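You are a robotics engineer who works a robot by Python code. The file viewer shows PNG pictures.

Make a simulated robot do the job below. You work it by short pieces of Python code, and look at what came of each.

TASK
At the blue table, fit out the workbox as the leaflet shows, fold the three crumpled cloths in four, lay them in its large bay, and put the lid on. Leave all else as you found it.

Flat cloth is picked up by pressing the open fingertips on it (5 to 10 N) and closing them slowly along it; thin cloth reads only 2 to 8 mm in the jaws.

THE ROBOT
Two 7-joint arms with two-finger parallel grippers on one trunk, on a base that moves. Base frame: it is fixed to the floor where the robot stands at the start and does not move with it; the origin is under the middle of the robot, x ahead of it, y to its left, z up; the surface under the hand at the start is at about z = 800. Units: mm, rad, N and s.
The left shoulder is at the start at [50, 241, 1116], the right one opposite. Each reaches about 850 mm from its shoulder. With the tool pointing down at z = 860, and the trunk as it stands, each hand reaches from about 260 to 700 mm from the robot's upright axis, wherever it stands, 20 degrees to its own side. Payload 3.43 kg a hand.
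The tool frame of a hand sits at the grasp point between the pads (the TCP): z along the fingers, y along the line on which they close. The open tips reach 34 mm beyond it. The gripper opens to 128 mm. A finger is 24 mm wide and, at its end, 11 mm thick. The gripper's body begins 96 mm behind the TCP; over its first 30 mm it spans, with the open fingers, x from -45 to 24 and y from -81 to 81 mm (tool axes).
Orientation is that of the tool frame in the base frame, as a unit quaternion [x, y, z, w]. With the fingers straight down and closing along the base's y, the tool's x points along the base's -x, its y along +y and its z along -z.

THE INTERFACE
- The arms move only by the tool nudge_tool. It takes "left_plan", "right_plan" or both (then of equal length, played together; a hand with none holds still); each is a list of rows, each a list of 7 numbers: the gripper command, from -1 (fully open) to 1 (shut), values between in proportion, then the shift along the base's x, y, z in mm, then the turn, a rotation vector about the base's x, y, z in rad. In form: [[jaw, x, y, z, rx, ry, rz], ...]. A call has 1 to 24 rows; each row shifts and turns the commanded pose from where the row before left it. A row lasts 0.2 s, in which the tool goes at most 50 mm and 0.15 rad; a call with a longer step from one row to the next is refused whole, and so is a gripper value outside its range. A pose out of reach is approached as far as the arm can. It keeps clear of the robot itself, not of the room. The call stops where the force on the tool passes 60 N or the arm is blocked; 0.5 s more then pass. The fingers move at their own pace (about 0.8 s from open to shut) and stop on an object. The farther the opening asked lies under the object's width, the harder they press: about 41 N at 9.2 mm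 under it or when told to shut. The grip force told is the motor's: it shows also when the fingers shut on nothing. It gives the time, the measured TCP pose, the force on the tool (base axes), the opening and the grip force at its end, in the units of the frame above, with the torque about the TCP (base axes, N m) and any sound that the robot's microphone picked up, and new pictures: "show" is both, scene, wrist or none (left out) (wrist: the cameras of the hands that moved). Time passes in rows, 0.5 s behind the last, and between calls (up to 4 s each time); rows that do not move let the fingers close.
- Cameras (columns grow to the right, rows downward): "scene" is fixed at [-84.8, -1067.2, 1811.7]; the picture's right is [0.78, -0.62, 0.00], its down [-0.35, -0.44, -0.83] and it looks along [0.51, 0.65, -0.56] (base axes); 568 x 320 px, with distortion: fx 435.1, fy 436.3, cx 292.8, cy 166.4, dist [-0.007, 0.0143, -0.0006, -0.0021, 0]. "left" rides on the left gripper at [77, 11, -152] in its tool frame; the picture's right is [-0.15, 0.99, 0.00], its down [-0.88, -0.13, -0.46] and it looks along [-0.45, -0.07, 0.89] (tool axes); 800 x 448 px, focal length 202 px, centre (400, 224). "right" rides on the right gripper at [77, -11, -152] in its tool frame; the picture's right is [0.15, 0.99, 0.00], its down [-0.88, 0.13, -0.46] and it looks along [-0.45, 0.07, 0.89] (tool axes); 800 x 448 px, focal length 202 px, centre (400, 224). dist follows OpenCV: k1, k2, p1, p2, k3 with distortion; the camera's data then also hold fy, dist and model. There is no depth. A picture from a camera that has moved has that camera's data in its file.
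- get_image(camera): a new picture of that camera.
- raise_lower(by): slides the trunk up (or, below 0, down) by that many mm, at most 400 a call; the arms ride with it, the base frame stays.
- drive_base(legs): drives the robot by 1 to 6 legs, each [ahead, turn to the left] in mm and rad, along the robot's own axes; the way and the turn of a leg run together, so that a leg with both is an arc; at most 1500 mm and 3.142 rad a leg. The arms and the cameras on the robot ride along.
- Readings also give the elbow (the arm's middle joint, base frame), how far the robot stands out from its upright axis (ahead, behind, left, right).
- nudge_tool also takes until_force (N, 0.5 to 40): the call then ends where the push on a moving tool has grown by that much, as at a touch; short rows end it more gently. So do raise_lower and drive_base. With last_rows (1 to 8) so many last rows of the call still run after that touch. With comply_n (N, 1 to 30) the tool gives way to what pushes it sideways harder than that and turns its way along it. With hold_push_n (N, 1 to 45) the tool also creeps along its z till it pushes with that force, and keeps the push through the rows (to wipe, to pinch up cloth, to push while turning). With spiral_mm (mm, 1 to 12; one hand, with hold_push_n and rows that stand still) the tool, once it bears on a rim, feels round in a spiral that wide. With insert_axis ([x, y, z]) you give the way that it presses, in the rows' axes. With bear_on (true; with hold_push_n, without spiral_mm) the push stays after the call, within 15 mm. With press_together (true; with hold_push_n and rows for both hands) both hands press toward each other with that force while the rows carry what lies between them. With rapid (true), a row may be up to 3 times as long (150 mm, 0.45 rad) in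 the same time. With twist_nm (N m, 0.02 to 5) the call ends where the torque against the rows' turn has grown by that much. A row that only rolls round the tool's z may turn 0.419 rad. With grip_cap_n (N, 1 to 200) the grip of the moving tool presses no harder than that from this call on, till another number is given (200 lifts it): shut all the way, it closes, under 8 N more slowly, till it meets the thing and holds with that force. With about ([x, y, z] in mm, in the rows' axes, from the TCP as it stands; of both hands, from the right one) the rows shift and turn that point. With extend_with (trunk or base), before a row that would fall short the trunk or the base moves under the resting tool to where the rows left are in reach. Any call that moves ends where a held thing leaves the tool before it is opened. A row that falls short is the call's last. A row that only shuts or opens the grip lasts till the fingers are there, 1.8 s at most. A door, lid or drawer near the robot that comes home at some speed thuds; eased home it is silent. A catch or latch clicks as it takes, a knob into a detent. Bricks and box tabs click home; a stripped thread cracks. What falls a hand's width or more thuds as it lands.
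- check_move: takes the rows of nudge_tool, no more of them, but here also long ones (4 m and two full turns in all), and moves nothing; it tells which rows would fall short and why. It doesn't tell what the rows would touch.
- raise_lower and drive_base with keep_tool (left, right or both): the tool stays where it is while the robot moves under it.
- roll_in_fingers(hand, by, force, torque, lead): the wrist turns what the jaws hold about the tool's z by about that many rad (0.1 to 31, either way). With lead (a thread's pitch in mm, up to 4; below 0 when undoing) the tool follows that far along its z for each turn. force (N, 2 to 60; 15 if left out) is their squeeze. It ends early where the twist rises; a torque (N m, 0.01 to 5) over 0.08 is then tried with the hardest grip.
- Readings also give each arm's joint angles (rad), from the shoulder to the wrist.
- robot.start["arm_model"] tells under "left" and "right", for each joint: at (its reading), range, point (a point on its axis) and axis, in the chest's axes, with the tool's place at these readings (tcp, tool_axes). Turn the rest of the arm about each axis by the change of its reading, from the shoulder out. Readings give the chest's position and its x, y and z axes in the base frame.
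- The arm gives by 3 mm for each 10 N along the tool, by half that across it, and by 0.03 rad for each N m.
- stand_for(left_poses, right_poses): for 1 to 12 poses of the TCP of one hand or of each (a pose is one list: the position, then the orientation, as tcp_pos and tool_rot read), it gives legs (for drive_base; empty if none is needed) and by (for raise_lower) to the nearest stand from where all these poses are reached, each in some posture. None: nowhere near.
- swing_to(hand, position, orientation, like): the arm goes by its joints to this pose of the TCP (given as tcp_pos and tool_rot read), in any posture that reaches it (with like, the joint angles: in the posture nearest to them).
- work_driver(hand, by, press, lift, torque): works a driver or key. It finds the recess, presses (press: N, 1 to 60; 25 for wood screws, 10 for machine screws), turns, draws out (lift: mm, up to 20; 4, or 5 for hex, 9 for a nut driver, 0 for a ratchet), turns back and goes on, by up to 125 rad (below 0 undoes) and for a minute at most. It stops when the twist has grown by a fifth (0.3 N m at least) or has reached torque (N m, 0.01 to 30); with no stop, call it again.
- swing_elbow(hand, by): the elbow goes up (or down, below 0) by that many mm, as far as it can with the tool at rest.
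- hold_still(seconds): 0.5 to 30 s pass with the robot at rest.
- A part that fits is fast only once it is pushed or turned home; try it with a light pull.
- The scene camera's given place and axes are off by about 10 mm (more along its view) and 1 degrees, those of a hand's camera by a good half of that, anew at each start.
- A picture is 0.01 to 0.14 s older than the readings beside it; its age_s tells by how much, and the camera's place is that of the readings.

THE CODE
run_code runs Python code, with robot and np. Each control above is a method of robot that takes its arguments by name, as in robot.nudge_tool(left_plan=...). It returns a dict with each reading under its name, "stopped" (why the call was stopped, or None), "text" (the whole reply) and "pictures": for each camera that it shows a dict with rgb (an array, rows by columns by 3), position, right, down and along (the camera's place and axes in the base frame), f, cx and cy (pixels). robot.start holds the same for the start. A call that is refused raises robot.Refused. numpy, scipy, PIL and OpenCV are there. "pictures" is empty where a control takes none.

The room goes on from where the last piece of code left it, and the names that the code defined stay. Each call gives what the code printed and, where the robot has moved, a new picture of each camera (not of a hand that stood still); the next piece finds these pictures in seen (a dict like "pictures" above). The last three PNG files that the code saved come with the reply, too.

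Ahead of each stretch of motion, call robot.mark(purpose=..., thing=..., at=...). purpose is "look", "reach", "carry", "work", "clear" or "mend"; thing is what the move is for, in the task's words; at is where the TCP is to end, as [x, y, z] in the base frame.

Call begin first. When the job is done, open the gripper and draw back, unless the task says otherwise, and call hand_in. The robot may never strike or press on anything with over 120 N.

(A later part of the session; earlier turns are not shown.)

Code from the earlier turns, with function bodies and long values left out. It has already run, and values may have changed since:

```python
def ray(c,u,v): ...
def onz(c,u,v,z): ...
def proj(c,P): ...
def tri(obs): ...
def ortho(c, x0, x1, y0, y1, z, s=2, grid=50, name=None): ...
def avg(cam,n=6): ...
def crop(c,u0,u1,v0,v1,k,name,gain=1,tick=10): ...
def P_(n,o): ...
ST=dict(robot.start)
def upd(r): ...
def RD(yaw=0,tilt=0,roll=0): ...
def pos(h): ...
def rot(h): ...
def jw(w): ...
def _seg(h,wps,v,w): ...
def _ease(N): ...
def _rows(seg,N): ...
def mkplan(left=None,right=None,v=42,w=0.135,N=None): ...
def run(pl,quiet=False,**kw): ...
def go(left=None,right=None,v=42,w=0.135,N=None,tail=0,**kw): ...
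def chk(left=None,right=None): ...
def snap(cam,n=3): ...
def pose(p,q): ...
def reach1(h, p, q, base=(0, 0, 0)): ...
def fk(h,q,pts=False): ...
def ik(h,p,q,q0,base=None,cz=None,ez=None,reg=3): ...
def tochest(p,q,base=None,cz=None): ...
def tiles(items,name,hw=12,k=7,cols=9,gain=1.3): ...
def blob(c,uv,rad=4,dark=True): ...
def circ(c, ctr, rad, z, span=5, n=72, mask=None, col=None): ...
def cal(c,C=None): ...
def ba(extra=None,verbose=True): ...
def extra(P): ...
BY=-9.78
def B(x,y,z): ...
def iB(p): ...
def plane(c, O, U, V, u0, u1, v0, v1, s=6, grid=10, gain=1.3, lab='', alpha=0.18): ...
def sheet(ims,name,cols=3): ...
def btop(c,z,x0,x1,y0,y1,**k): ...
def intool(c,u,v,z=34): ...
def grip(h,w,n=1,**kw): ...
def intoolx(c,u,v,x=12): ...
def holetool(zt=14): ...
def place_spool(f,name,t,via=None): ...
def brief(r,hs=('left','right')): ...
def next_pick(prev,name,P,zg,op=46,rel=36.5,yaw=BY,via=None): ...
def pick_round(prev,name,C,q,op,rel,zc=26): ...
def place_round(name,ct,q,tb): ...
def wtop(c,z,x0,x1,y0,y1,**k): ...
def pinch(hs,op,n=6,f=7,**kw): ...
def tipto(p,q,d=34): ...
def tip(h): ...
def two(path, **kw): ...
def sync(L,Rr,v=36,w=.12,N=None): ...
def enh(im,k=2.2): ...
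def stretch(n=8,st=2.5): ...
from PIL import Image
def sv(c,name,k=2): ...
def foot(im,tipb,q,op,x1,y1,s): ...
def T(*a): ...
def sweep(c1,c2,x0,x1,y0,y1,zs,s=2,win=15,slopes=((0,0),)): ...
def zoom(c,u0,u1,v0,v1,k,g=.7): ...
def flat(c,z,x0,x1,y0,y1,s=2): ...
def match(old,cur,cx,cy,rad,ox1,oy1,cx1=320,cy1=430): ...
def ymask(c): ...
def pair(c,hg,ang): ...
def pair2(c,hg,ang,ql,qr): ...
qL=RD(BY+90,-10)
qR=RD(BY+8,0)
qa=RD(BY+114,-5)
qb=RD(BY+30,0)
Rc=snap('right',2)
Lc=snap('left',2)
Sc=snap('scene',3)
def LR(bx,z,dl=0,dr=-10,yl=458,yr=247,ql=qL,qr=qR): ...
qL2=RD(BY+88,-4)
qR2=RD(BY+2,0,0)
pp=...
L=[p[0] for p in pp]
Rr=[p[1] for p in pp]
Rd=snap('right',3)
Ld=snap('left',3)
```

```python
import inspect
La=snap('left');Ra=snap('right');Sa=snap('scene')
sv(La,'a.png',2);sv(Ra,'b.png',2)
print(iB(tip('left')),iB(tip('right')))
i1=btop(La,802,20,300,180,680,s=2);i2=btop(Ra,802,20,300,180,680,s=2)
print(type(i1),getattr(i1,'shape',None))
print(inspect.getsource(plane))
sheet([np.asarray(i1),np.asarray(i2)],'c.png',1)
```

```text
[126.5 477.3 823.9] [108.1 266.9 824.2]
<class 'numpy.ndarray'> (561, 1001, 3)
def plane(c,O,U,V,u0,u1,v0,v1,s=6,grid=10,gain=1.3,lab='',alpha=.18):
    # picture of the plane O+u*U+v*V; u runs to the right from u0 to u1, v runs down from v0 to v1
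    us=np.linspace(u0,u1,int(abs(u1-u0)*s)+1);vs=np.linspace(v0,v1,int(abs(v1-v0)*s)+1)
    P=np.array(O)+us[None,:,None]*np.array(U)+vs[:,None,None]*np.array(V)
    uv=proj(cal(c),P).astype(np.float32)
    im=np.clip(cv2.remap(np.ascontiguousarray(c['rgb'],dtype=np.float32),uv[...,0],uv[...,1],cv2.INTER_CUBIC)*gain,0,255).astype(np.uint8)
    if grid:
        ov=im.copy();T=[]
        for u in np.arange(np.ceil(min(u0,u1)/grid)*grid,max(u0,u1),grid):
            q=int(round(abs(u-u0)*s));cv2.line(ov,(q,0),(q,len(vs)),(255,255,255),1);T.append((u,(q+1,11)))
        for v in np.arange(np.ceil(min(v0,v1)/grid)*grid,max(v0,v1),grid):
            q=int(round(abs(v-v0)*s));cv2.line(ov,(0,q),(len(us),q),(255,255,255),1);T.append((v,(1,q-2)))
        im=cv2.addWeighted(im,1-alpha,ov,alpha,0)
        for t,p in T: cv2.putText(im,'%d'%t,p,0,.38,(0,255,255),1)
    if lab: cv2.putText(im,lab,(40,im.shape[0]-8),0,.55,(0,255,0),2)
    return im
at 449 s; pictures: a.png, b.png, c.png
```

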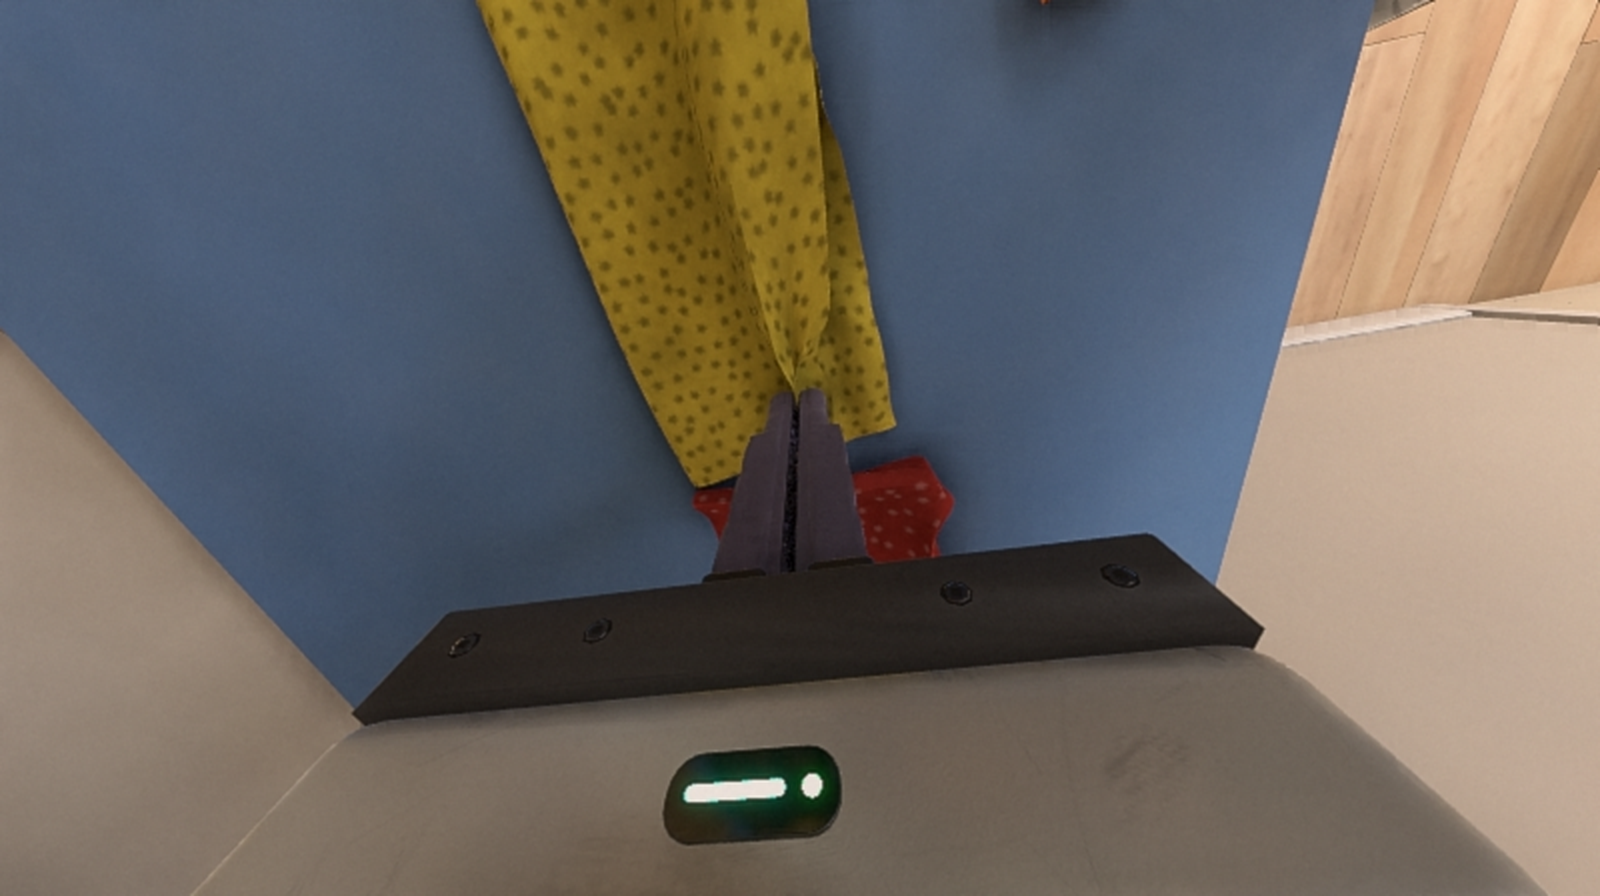

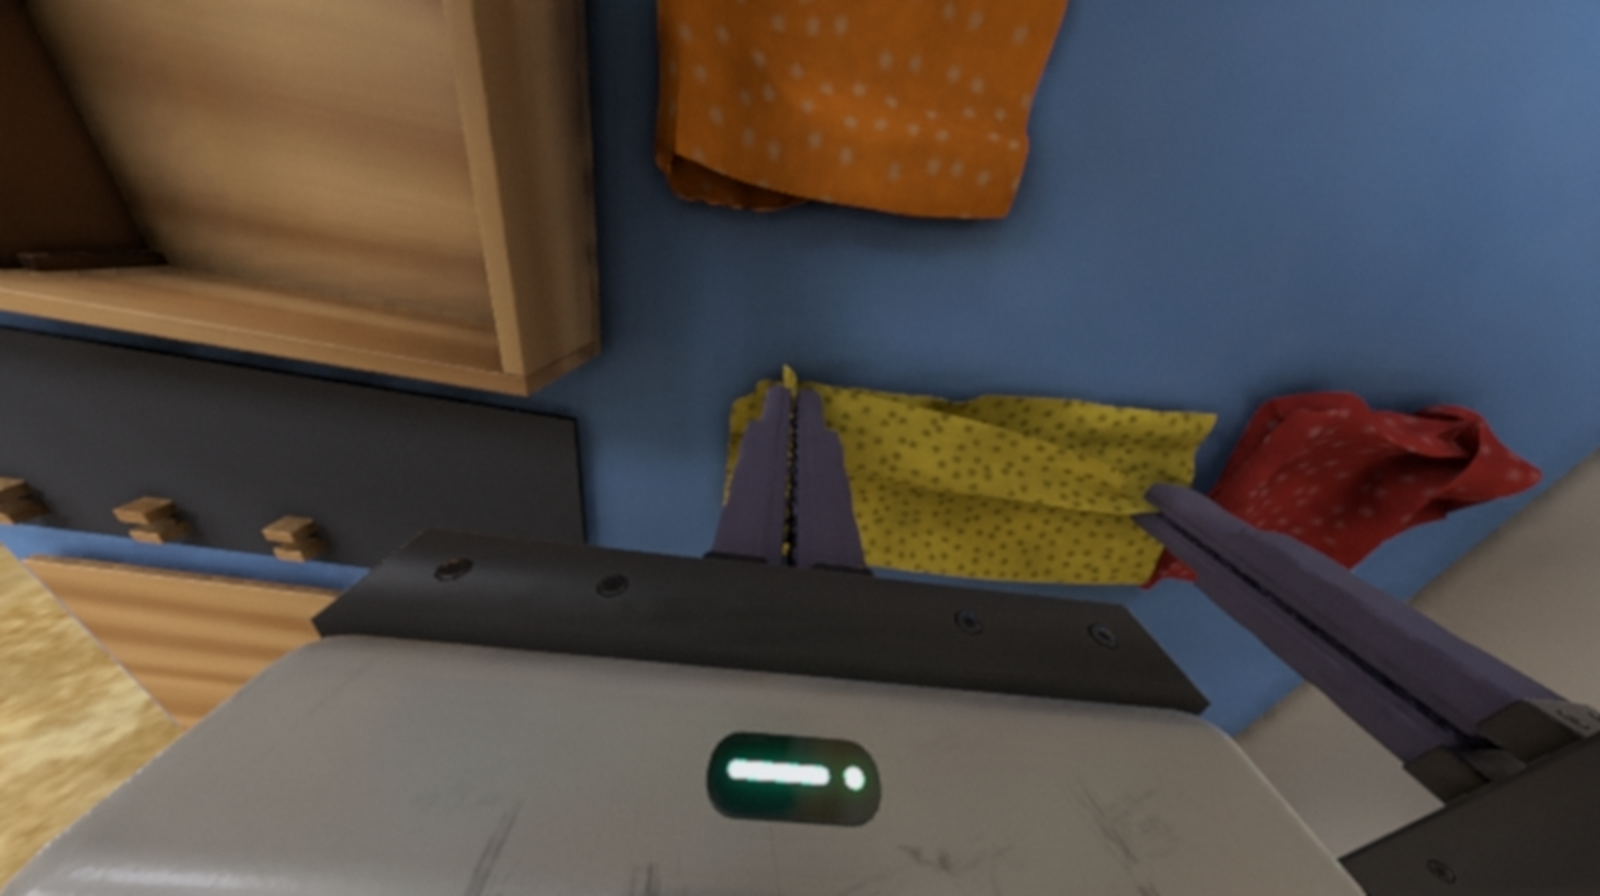

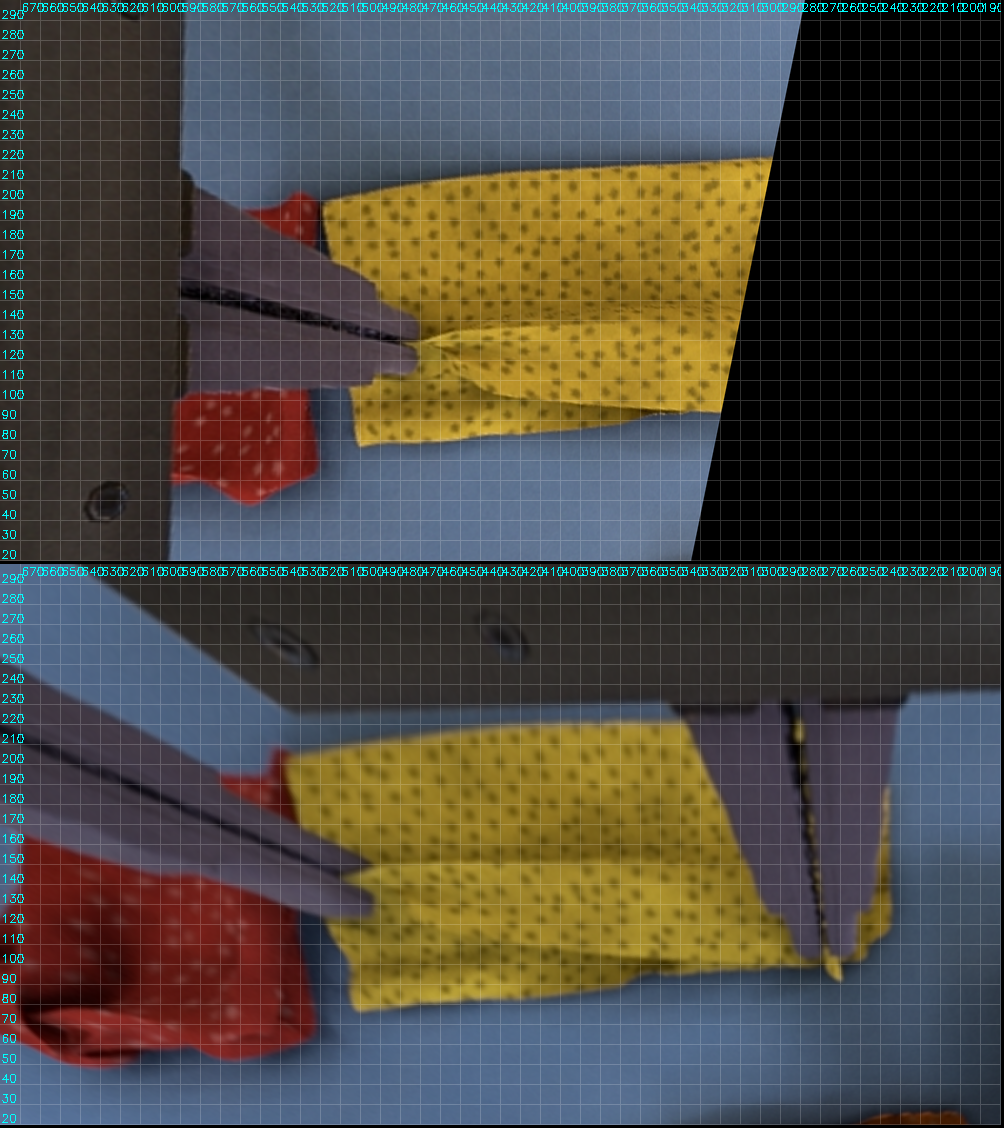

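```python
robot.mark(purpose='work',thing='yellow cloth, first fold',at=list(tipto(B(108,480,806),qL2)))
pl=sync([(tipto(B(112,479,816),qL2),qL2),(tipto(B(108,480,806),qL2),qL2)],[(tipto(B(112,266,816),qR2),qR2),(tipto(B(114,266,806),qR2),qR2)],v=12)
r=run(pl)
rows=lambda op:[[1,0,0,0,0,0,0]]*2+[[jw(op*(i+1)/6),0,0,0,0,0,0] for i in range(6)]
r=run({'left_plan':rows(50),'right_plan':rows(44)},hold_push_n=4)
print(iB(tip('left')),iB(tip('right')))
La=snap('left');Ra=snap('right')
i1=btop(La,802,20,300,180,680,s=2);i2=btop(Ra,802,20,300,180,680,s=2)
sheet([i1,i2],'c.png',1)
```

```text
left [569.4 277.  840. ] ytr [78.3 -3.9 -0.1] F [ 0.3 -1.4 -0.7] open 2.0 grip 26.5 elb [ 345.  474. 1151.]
right [539.1  63.1 840.1] ytr [-7.7 -0.1  0.4] F [-0.2  2.7  1.4] open 2.0 grip 13.0 elb [ 509. -230. 1145.]
t 450.3 stopped:  
left [570.5 277.  836. ] ytr [78.3 -3.5 -0.3] F [1.  2.9 4.1] open 50.2 grip 0.1 elb [ 345.  473. 1148.]
right [539.4  62.3 835.5] ytr [-8.1 -0.   0.2] F [-0.4  0.4  2.4] open 43.9 grip 0.4 elb [ 508. -229. 1141.]
t 468.4 stopped:  
[108.3 480.  802.1] [114.  265.3 801.5]
at 468 s; pictures: scene, right, left, c.png
```

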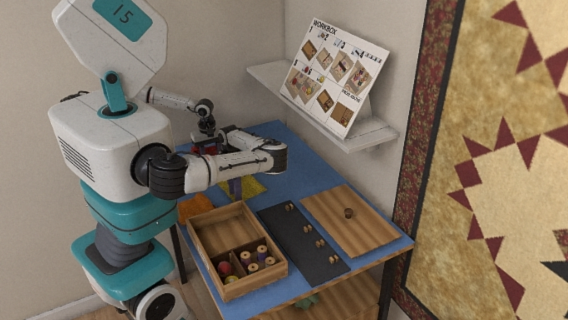

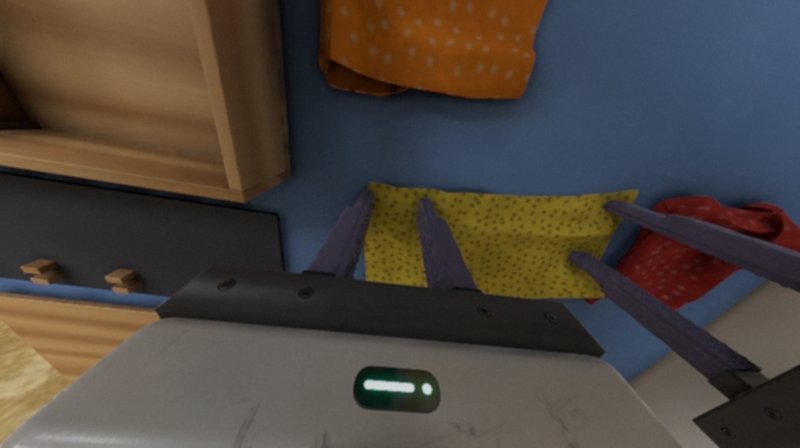

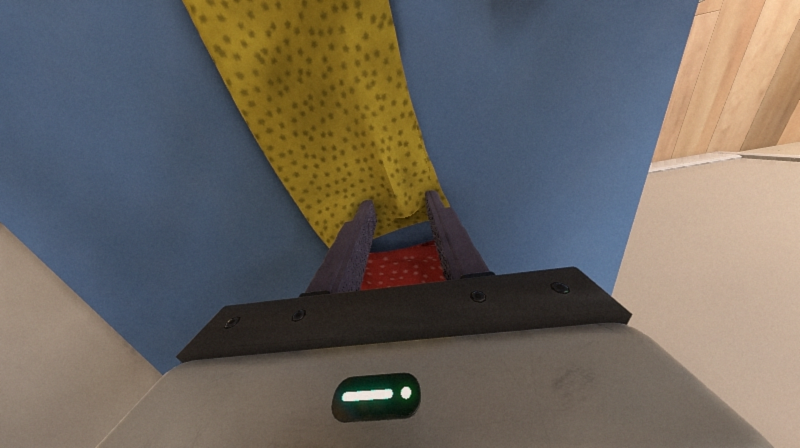

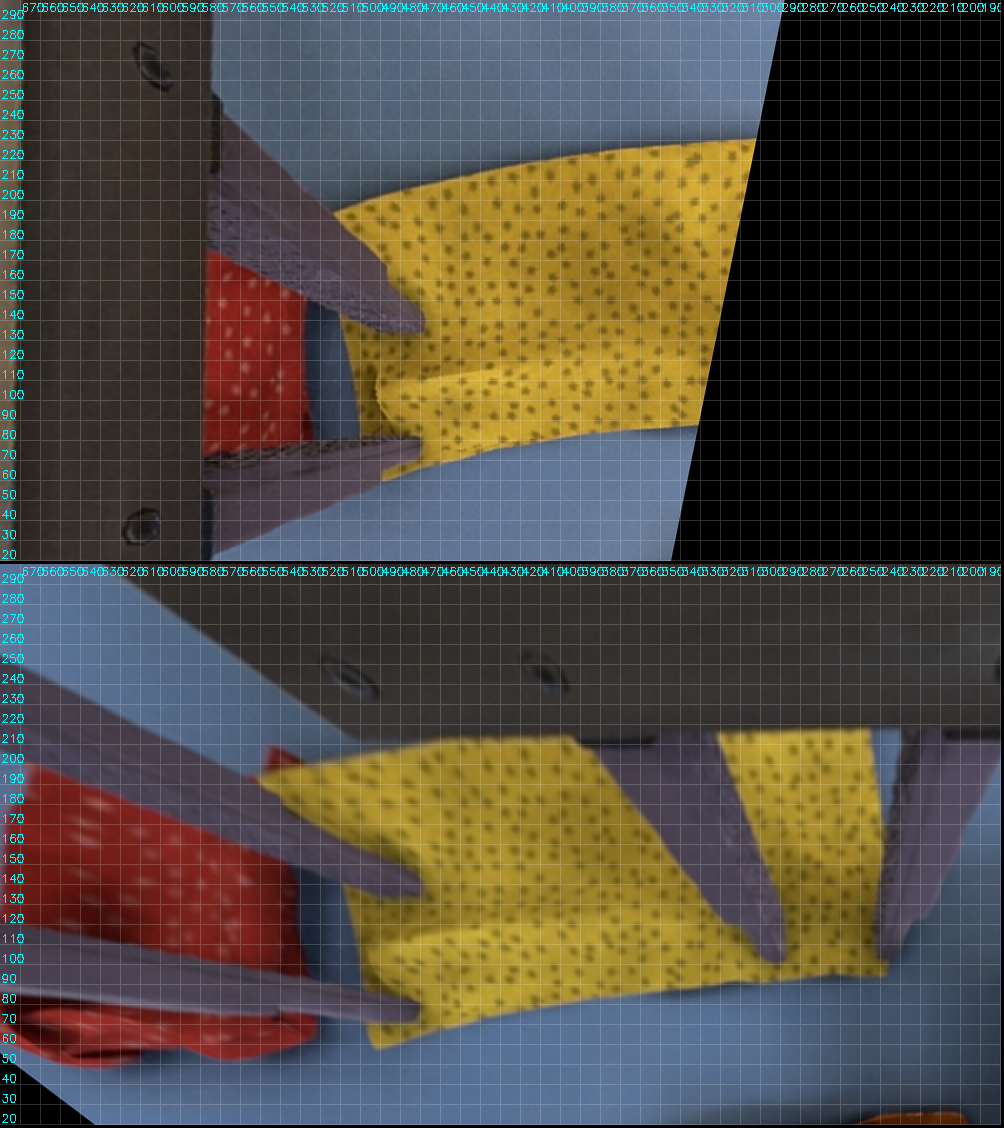

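```python
qS=RD(BY+188)
qW=RD(60,25)
Lw=[(tipto(B(109,478,850),qL2),qL2,50),(tipto(B(135,410,895),RD(BY+150)),RD(BY+150),52),(tipto(B(150,372,885),qS),qS,52)]
Rw=[(tipto(B(116,262,860),qR2),qR2,44),(tipto(B(160,170,935),RD(25,8)),RD(25,8),44),(tipto(B(205,90,945),RD(55,18)),RD(55,18),44)]
chk(left=Lw,right=Rw)
```

```text
every row is in reach
at 468 s; pictures: scene
```

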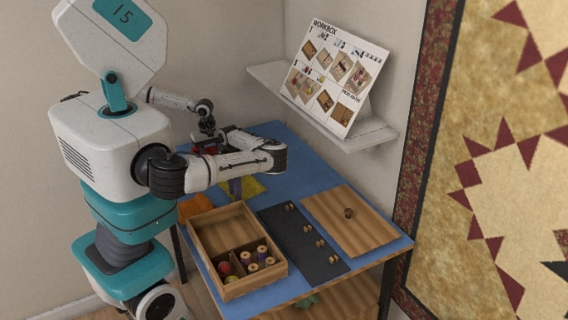

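```python
robot.mark(purpose='reach',thing='yellow cloth, middle of the strip for the second fold',at=list(tipto(B(150,372,805),qS)))
r=run(sync(Lw,Rw,v=36,w=.13))
Lb=snap('left');Rb=snap('right')
i1=btop(Lb,803,20,300,180,600,s=2.2);i2=btop(Rb,803,20,300,180,600,s=2.2)
sheet([i1,i2],'c.png',2)
sv(Lb,'a.png',2);sv(Rb,'b.png',2)
```

```text
left [592.  161.5 915.7] ytr [178.3  -0.2   0.2] F [ 0.5  0.8 -0.7] open 50.5 grip 0.1 elb [ 407.  399. 1171.]
right [ 593.4 -134.4  977.1] ytr [55.  17.9  0. ] F [-0.8 -0.1  1.6] open 43.9 grip 0.1 elb [ 411. -460. 1210.]
t 472.2 stopped:
at 472 s; pictures: scene, right, left, c.png, a.png, b.png
```

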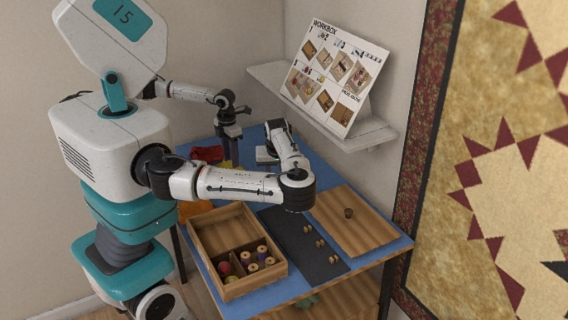

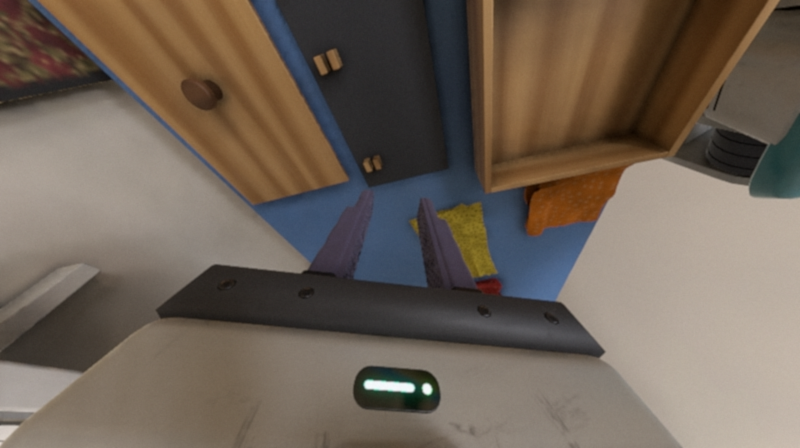

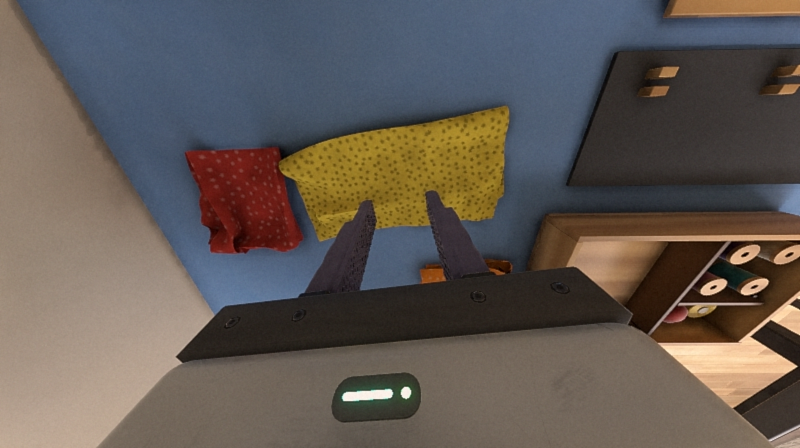

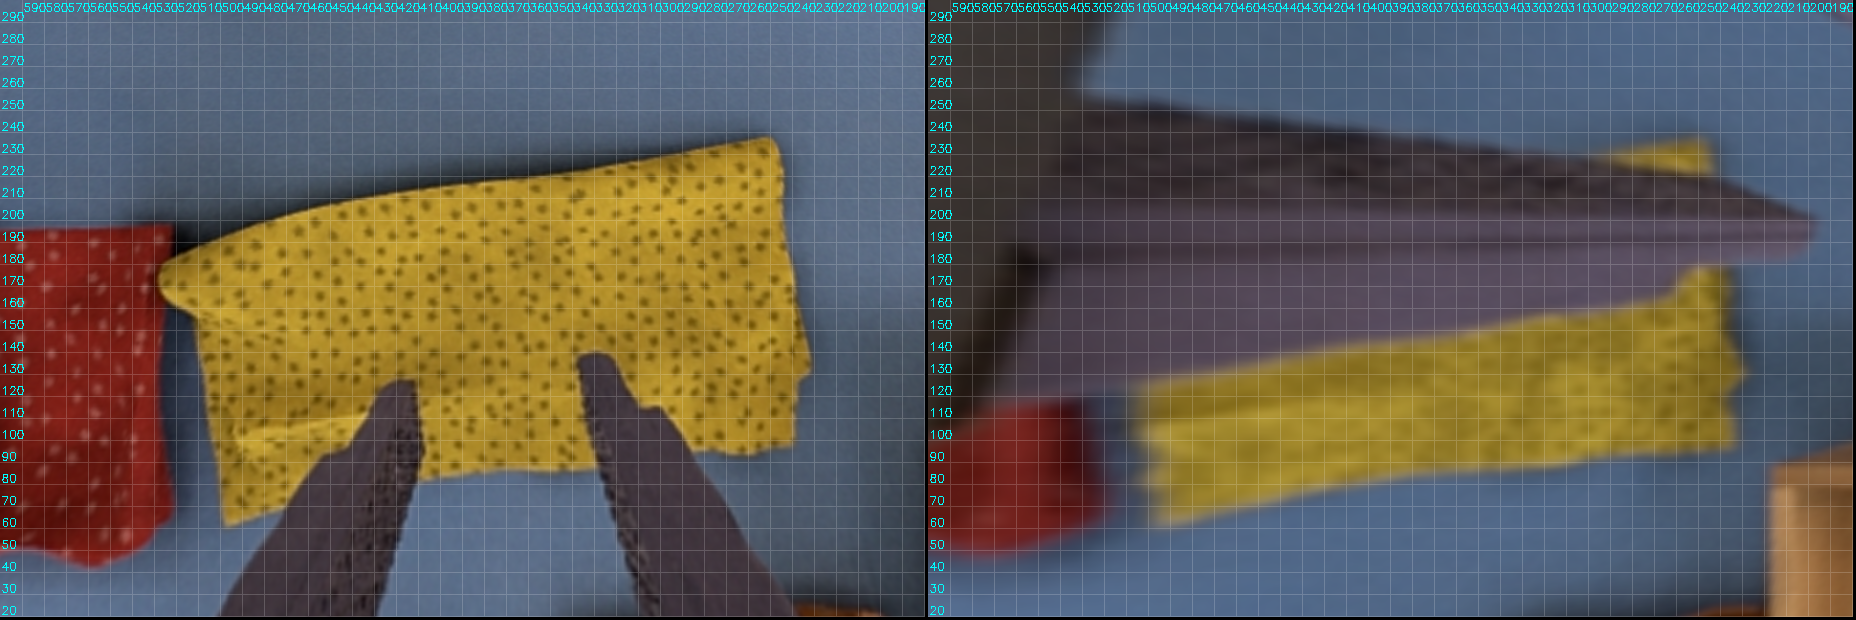

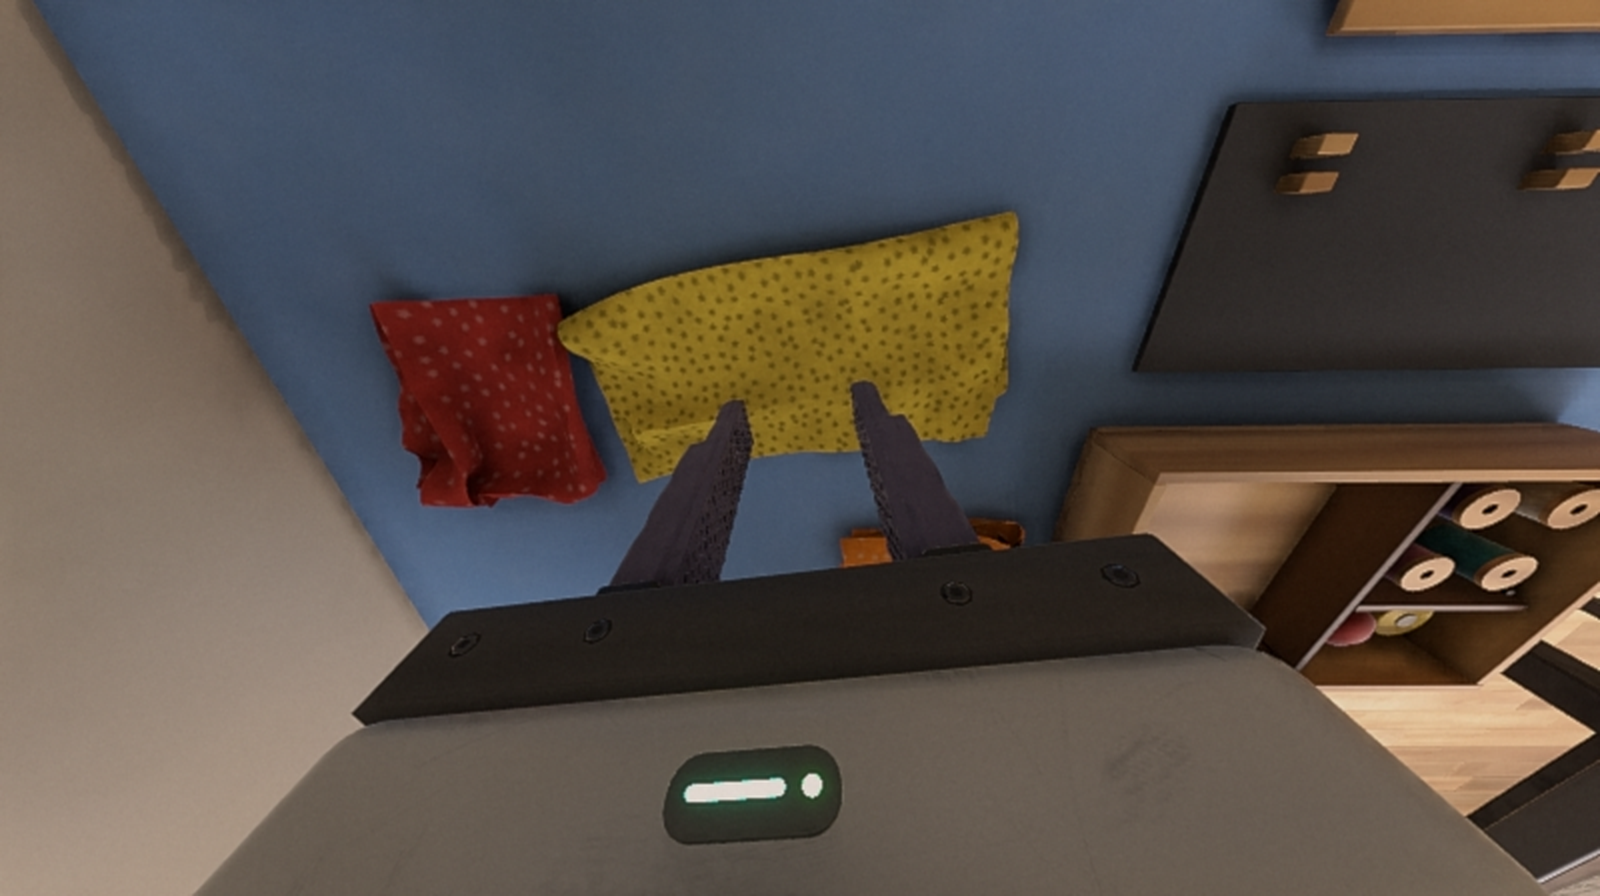

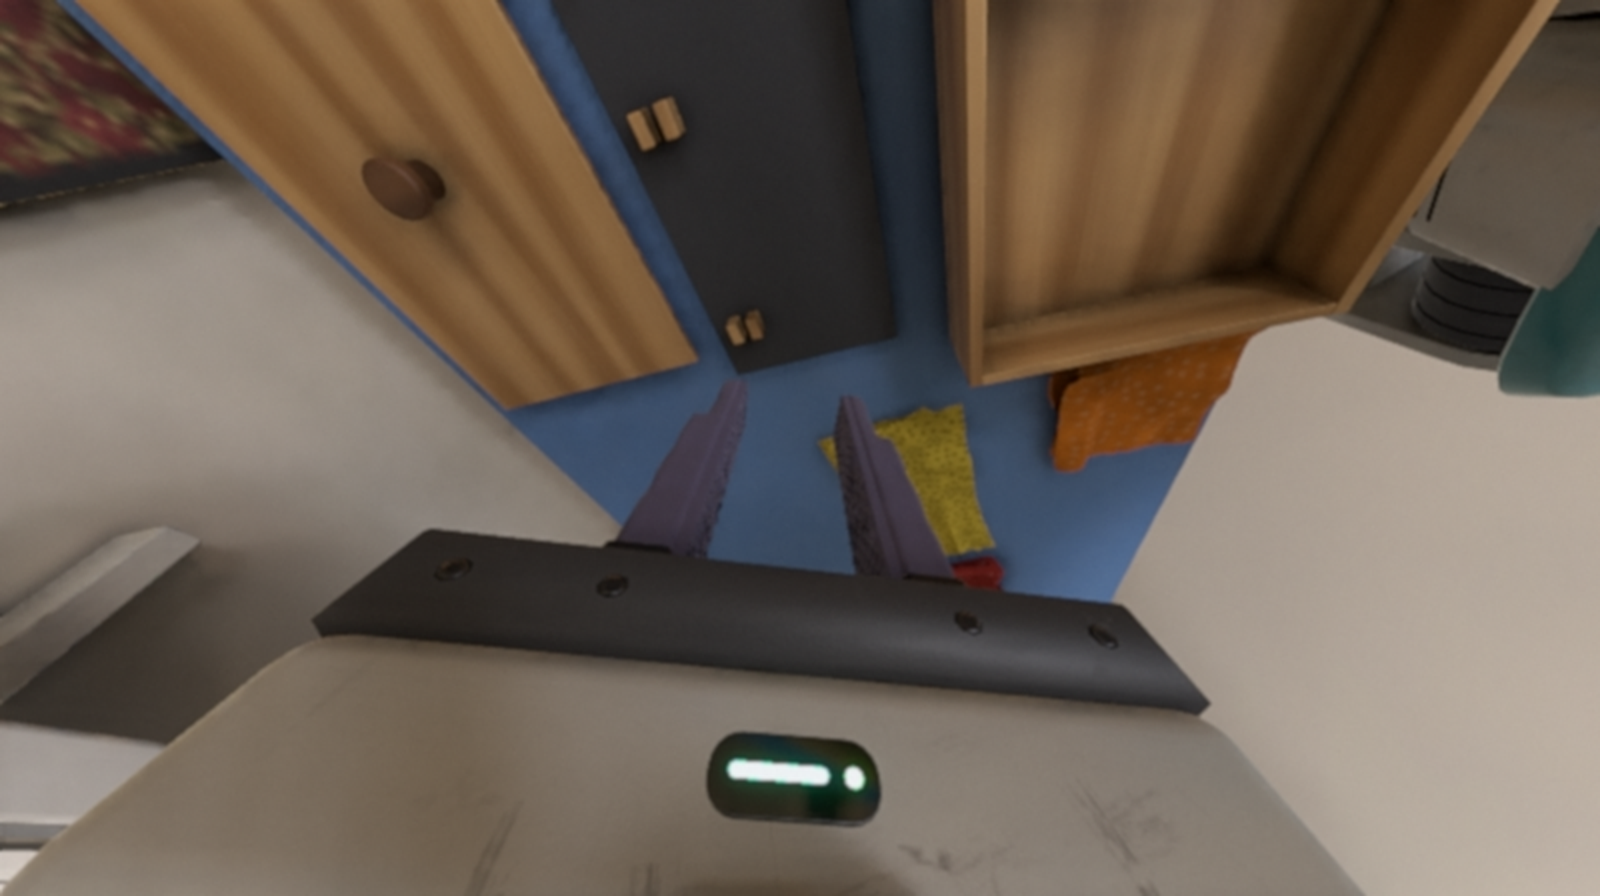

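```python
xs,ys,Z,bq=sweep(La,Lb,70,240,310,480,(799,840),s=2,win=15,slopes=((0,0),(.25,0),(-.25,0)))
for x in range(230,75,-10):
    i=np.argmin(abs(xs-x))
    print(x,' '.join(('%3d'%(Z[i,np.argmin(abs(ys-y))]-800) if bq[i,np.argmin(abs(ys-y))]>.6 else '  .') for y in range(470,315,-10)))
im=btop(Lb,805,50,260,220,540,s=4)
foot(im,(152,373,805),RD(BY+188.5),52,260,540,4)
Image.fromarray(im).save('c.png')
```

```text
230   .   7   3  13  13  10  10  11  11  14  12  12   9   9   8   7
220   5   9   9  12  10  10  12  11  11  12  12  12  11  11  10   7
210   8   9   9   9  10  10   9   9   9   9  10  12  12  13  12   .
200  10   9   7   7   8   8   7   7   7   7   7   8   9  10   9   .
190   9   5   5   5   5   5   4   3   3   3   3   3   3   4   4   .
180   9   4   3   3   3   3   2   1   1   1   2   2   2   2   2   .
170   .   3   2   2   1   1   1   1   1   1   1   1   1   1   1   .
160   .   3   2   2   1   0   0   0   0   0   1   1   1   1   .   .
150   .   4   2   2   1   0   0   0   0   0   1   1   1   1   .   .
140   .   3   2   2   1   0   0   0   1   1   1   2   2   .   .   .
130   .   3   3   3   .   .   .   3   3   3   2   3   3   .   .   .
120   7   6   6   .   .   .   .   .   4   3   2   2   3   .   .   .
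110   9   8   7   .   .   .   .   .   1   1   2   2   3   .   .   .
100   4   .   .   .   .   .   .   .   0   1   1   3   4   .   .   .
90   .   .   .   .   .   .   .   .   0   0   1   3   4   .   .   .
80   .   .   .   .   .   .   .   0   0   0   1   4   2   .   .   .
at 472 s; pictures: c.png
```

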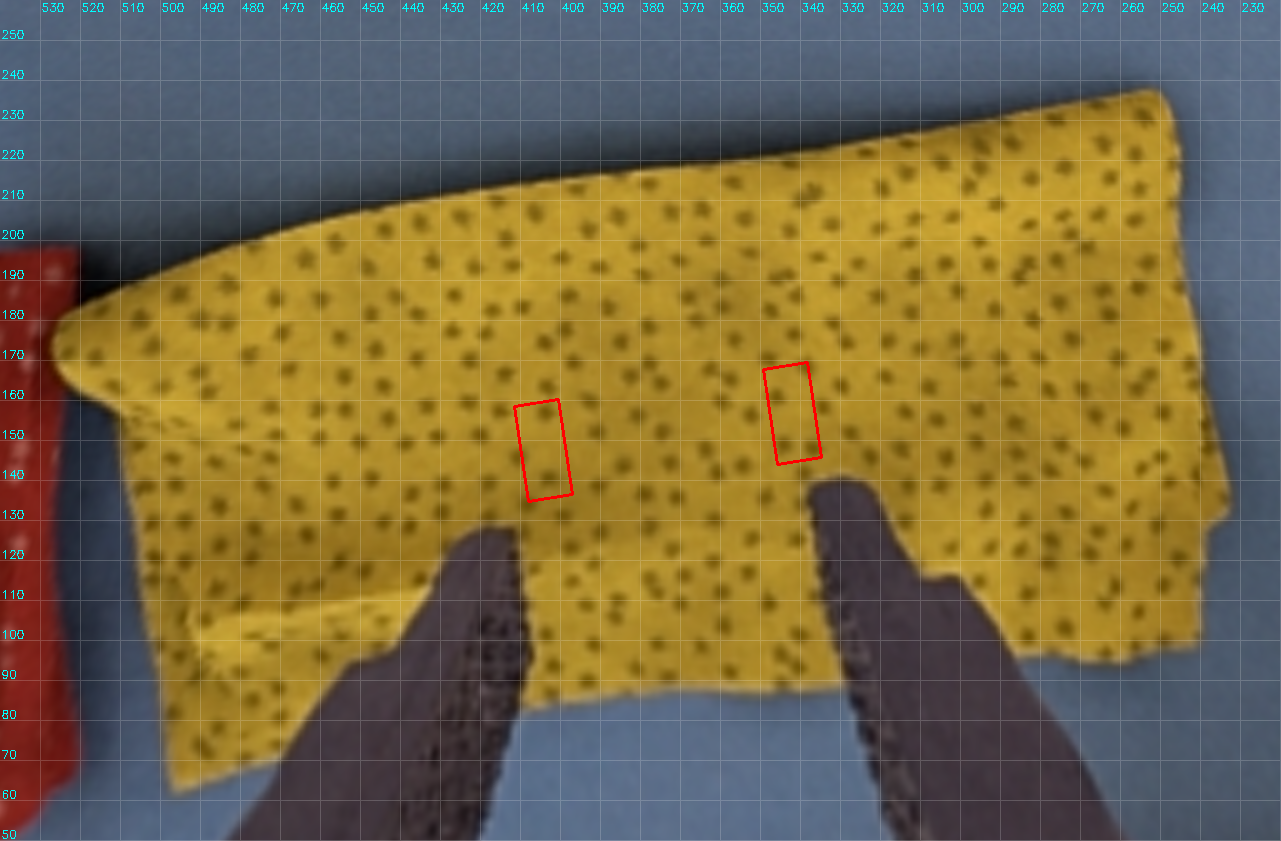

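```python
qS=RD(BY+188.5)
r=go(left=[(tipto(B(153,373,830),qS),qS,52),(tipto(B(153,373,805),qS),qS,52)],v=28,quiet=True)
r=pinch(['left'],52,n=7,f=8.5)
print(iB(tip('left')))
Lc=snap('left');Rc=snap('right')
crop(Lc,200,620,0,300,3,'a.png',1.2,0)
```

```text
left [597.4 160.7 835.6] ytr [178.9  -0.5   0.1] F [1.  0.9 8.1] open 2.0 grip 32.6 elb [ 406.  386. 1132.]
t 475.9 stopped:  
[154.8 372.  801.6]
at 476 s; pictures: scene, left, a.png
```

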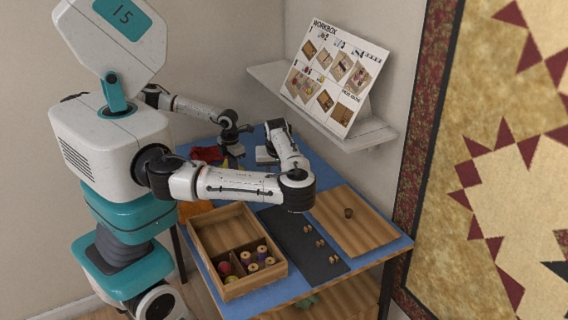

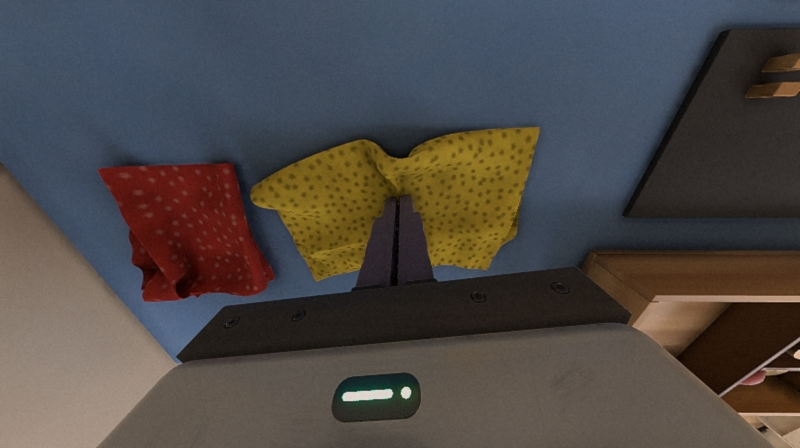

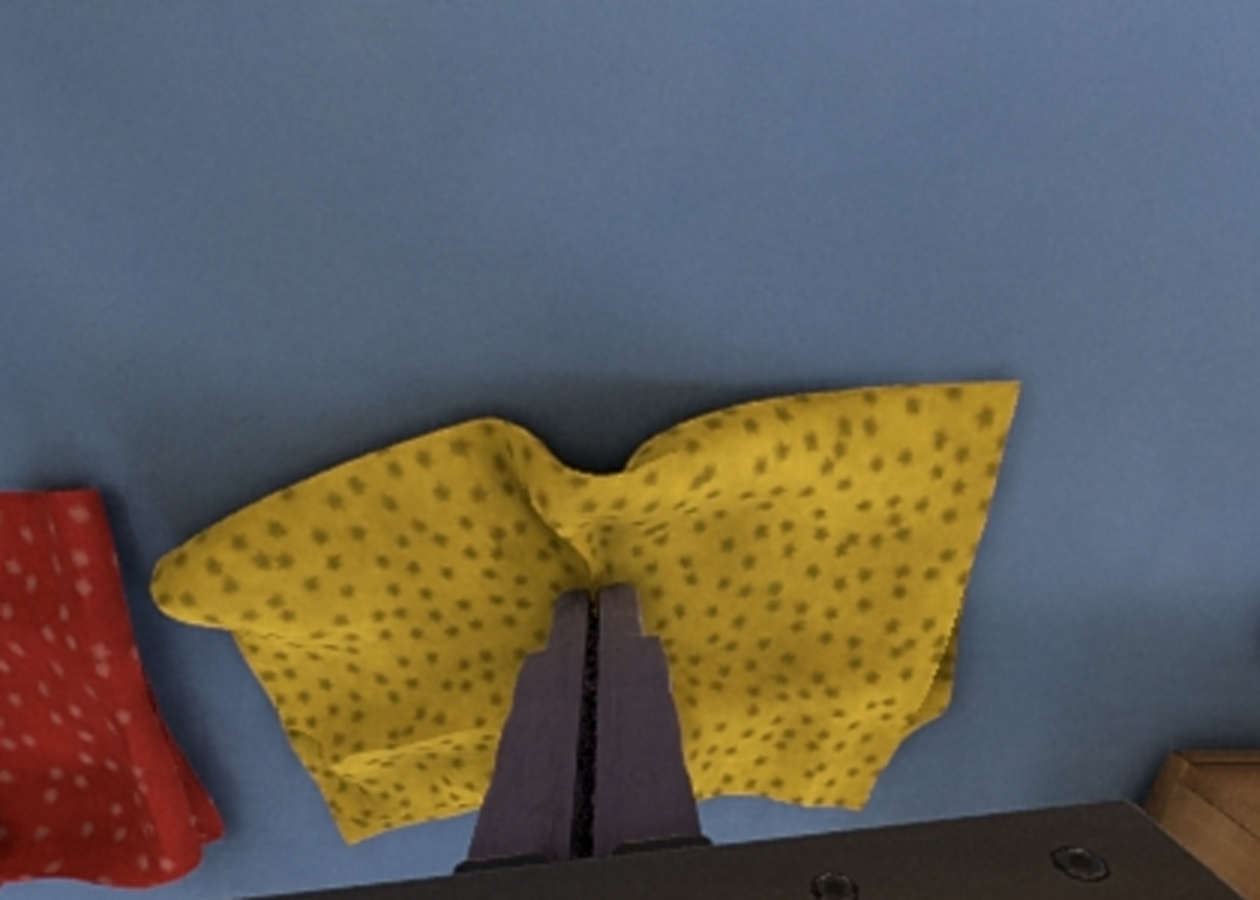

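```python
i1=btop(Lb,803,40,260,210,550,s=2.8);i2=btop(Lc,803,40,260,210,550,s=2.8)
sheet([i1,i2],'c.png',2)
crop(Rc,380,540,170,310,7,'b.png',1.3,0)
print(Rc['tcp'], ST['left_opening'])
Sc=snap('scene',6)
crop(Sc,180,280,110,200,10,'a.png',1.3,0)
```

```text
[ 592.9 -134.9  977.2] 2.0
at 476 s; pictures: c.png, b.png, a.png
```

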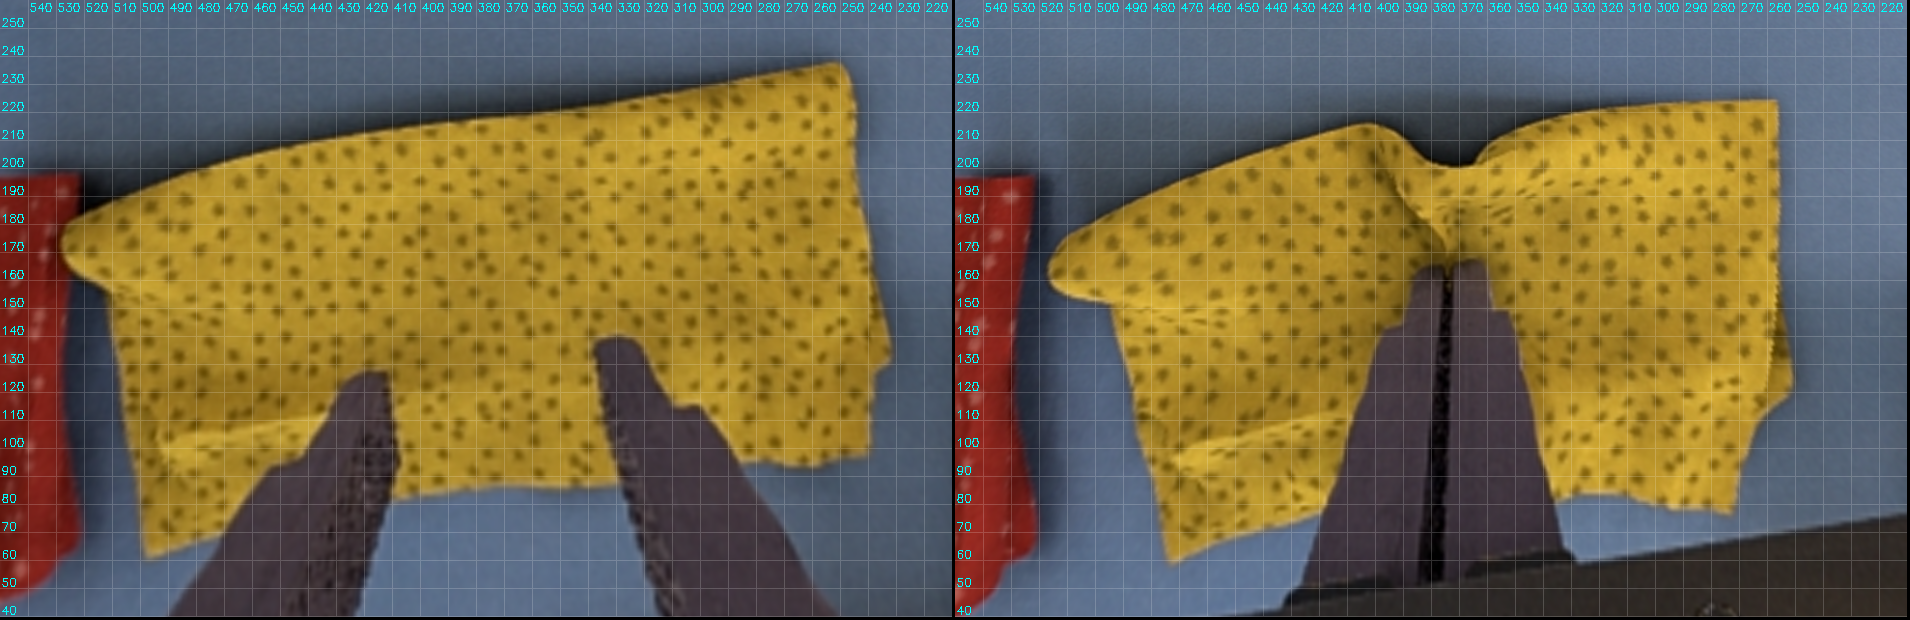

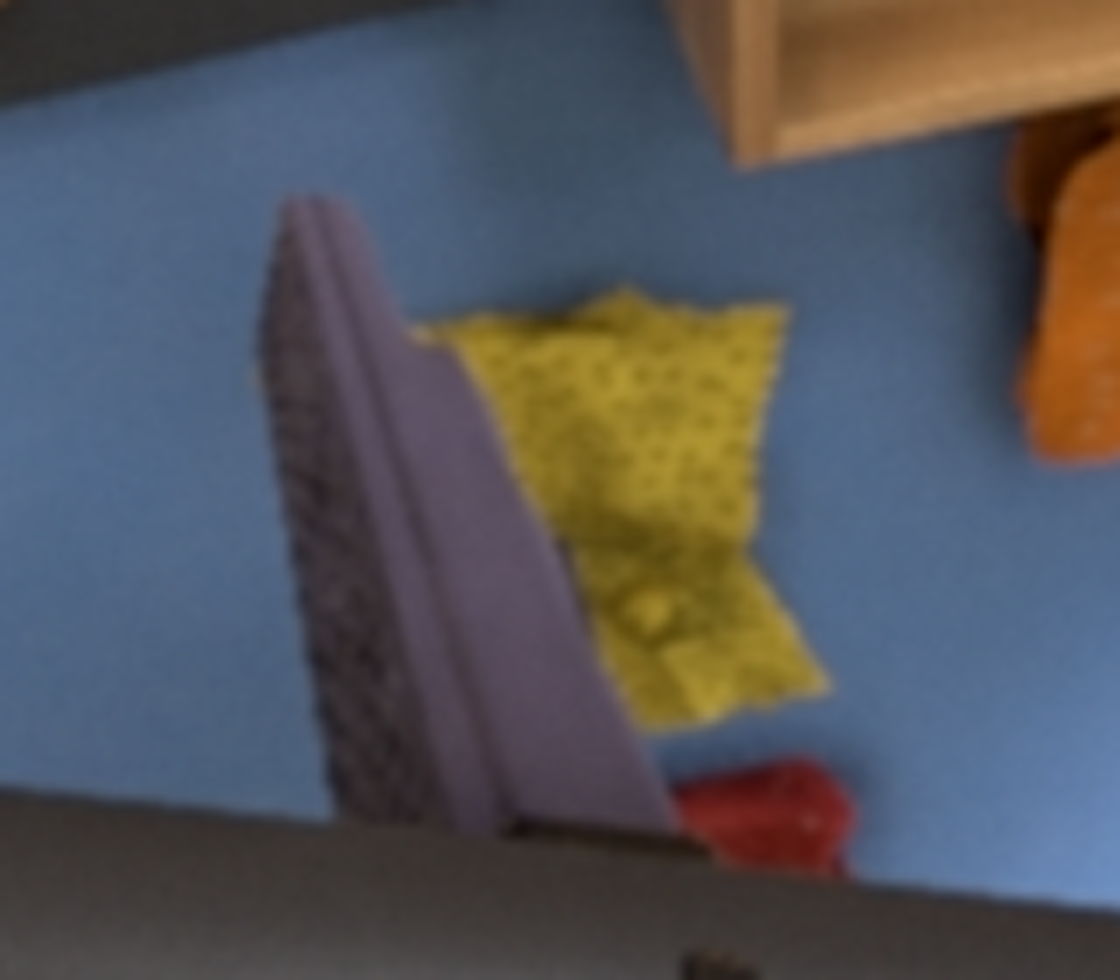

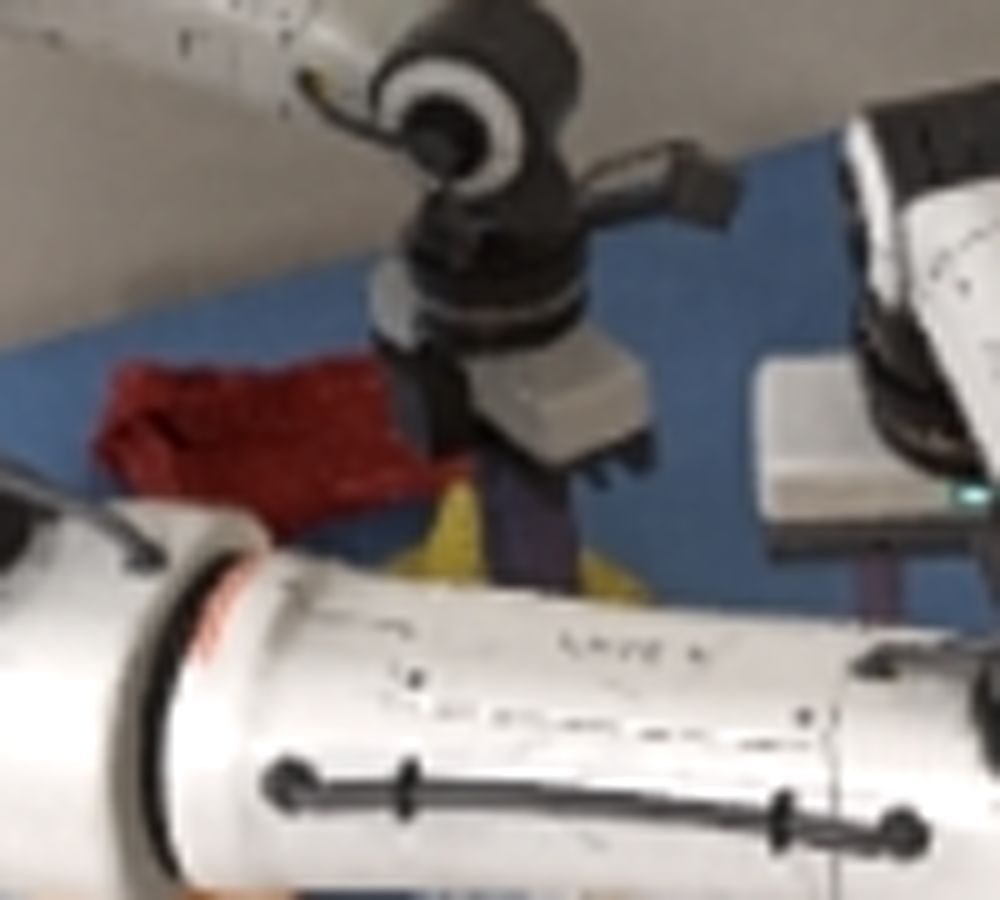

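```python
robot.mark(purpose='work',thing='yellow cloth, second fold',at=list(tipto(B(150,372,940),qS)))
r=go(left=[(tipto(B(154.5,372,837),qS),qS)],v=14)
Ld=snap('left');Rd2=snap('right')
i1=btop(Lc,803,40,260,210,550,s=2.8);i2=btop(Ld,803,40,260,210,550,s=2.8)
sheet([i1,i2],'c.png',2)
crop(Rd2,380,540,170,310,7,'b.png',1.3,0)
crop(Ld,200,620,60,320,3,'a.png',1.2,0)
```

```text
left [596.4 161.9 866.6] ytr [178.2   0.3   0.1] F [ 0.  -1.2 -2.5] open 2.0 grip 32.3 elb [ 407.  390. 1147.]
t 477.1 stopped:
at 477 s; pictures: scene, left, c.png, b.png, a.png
```

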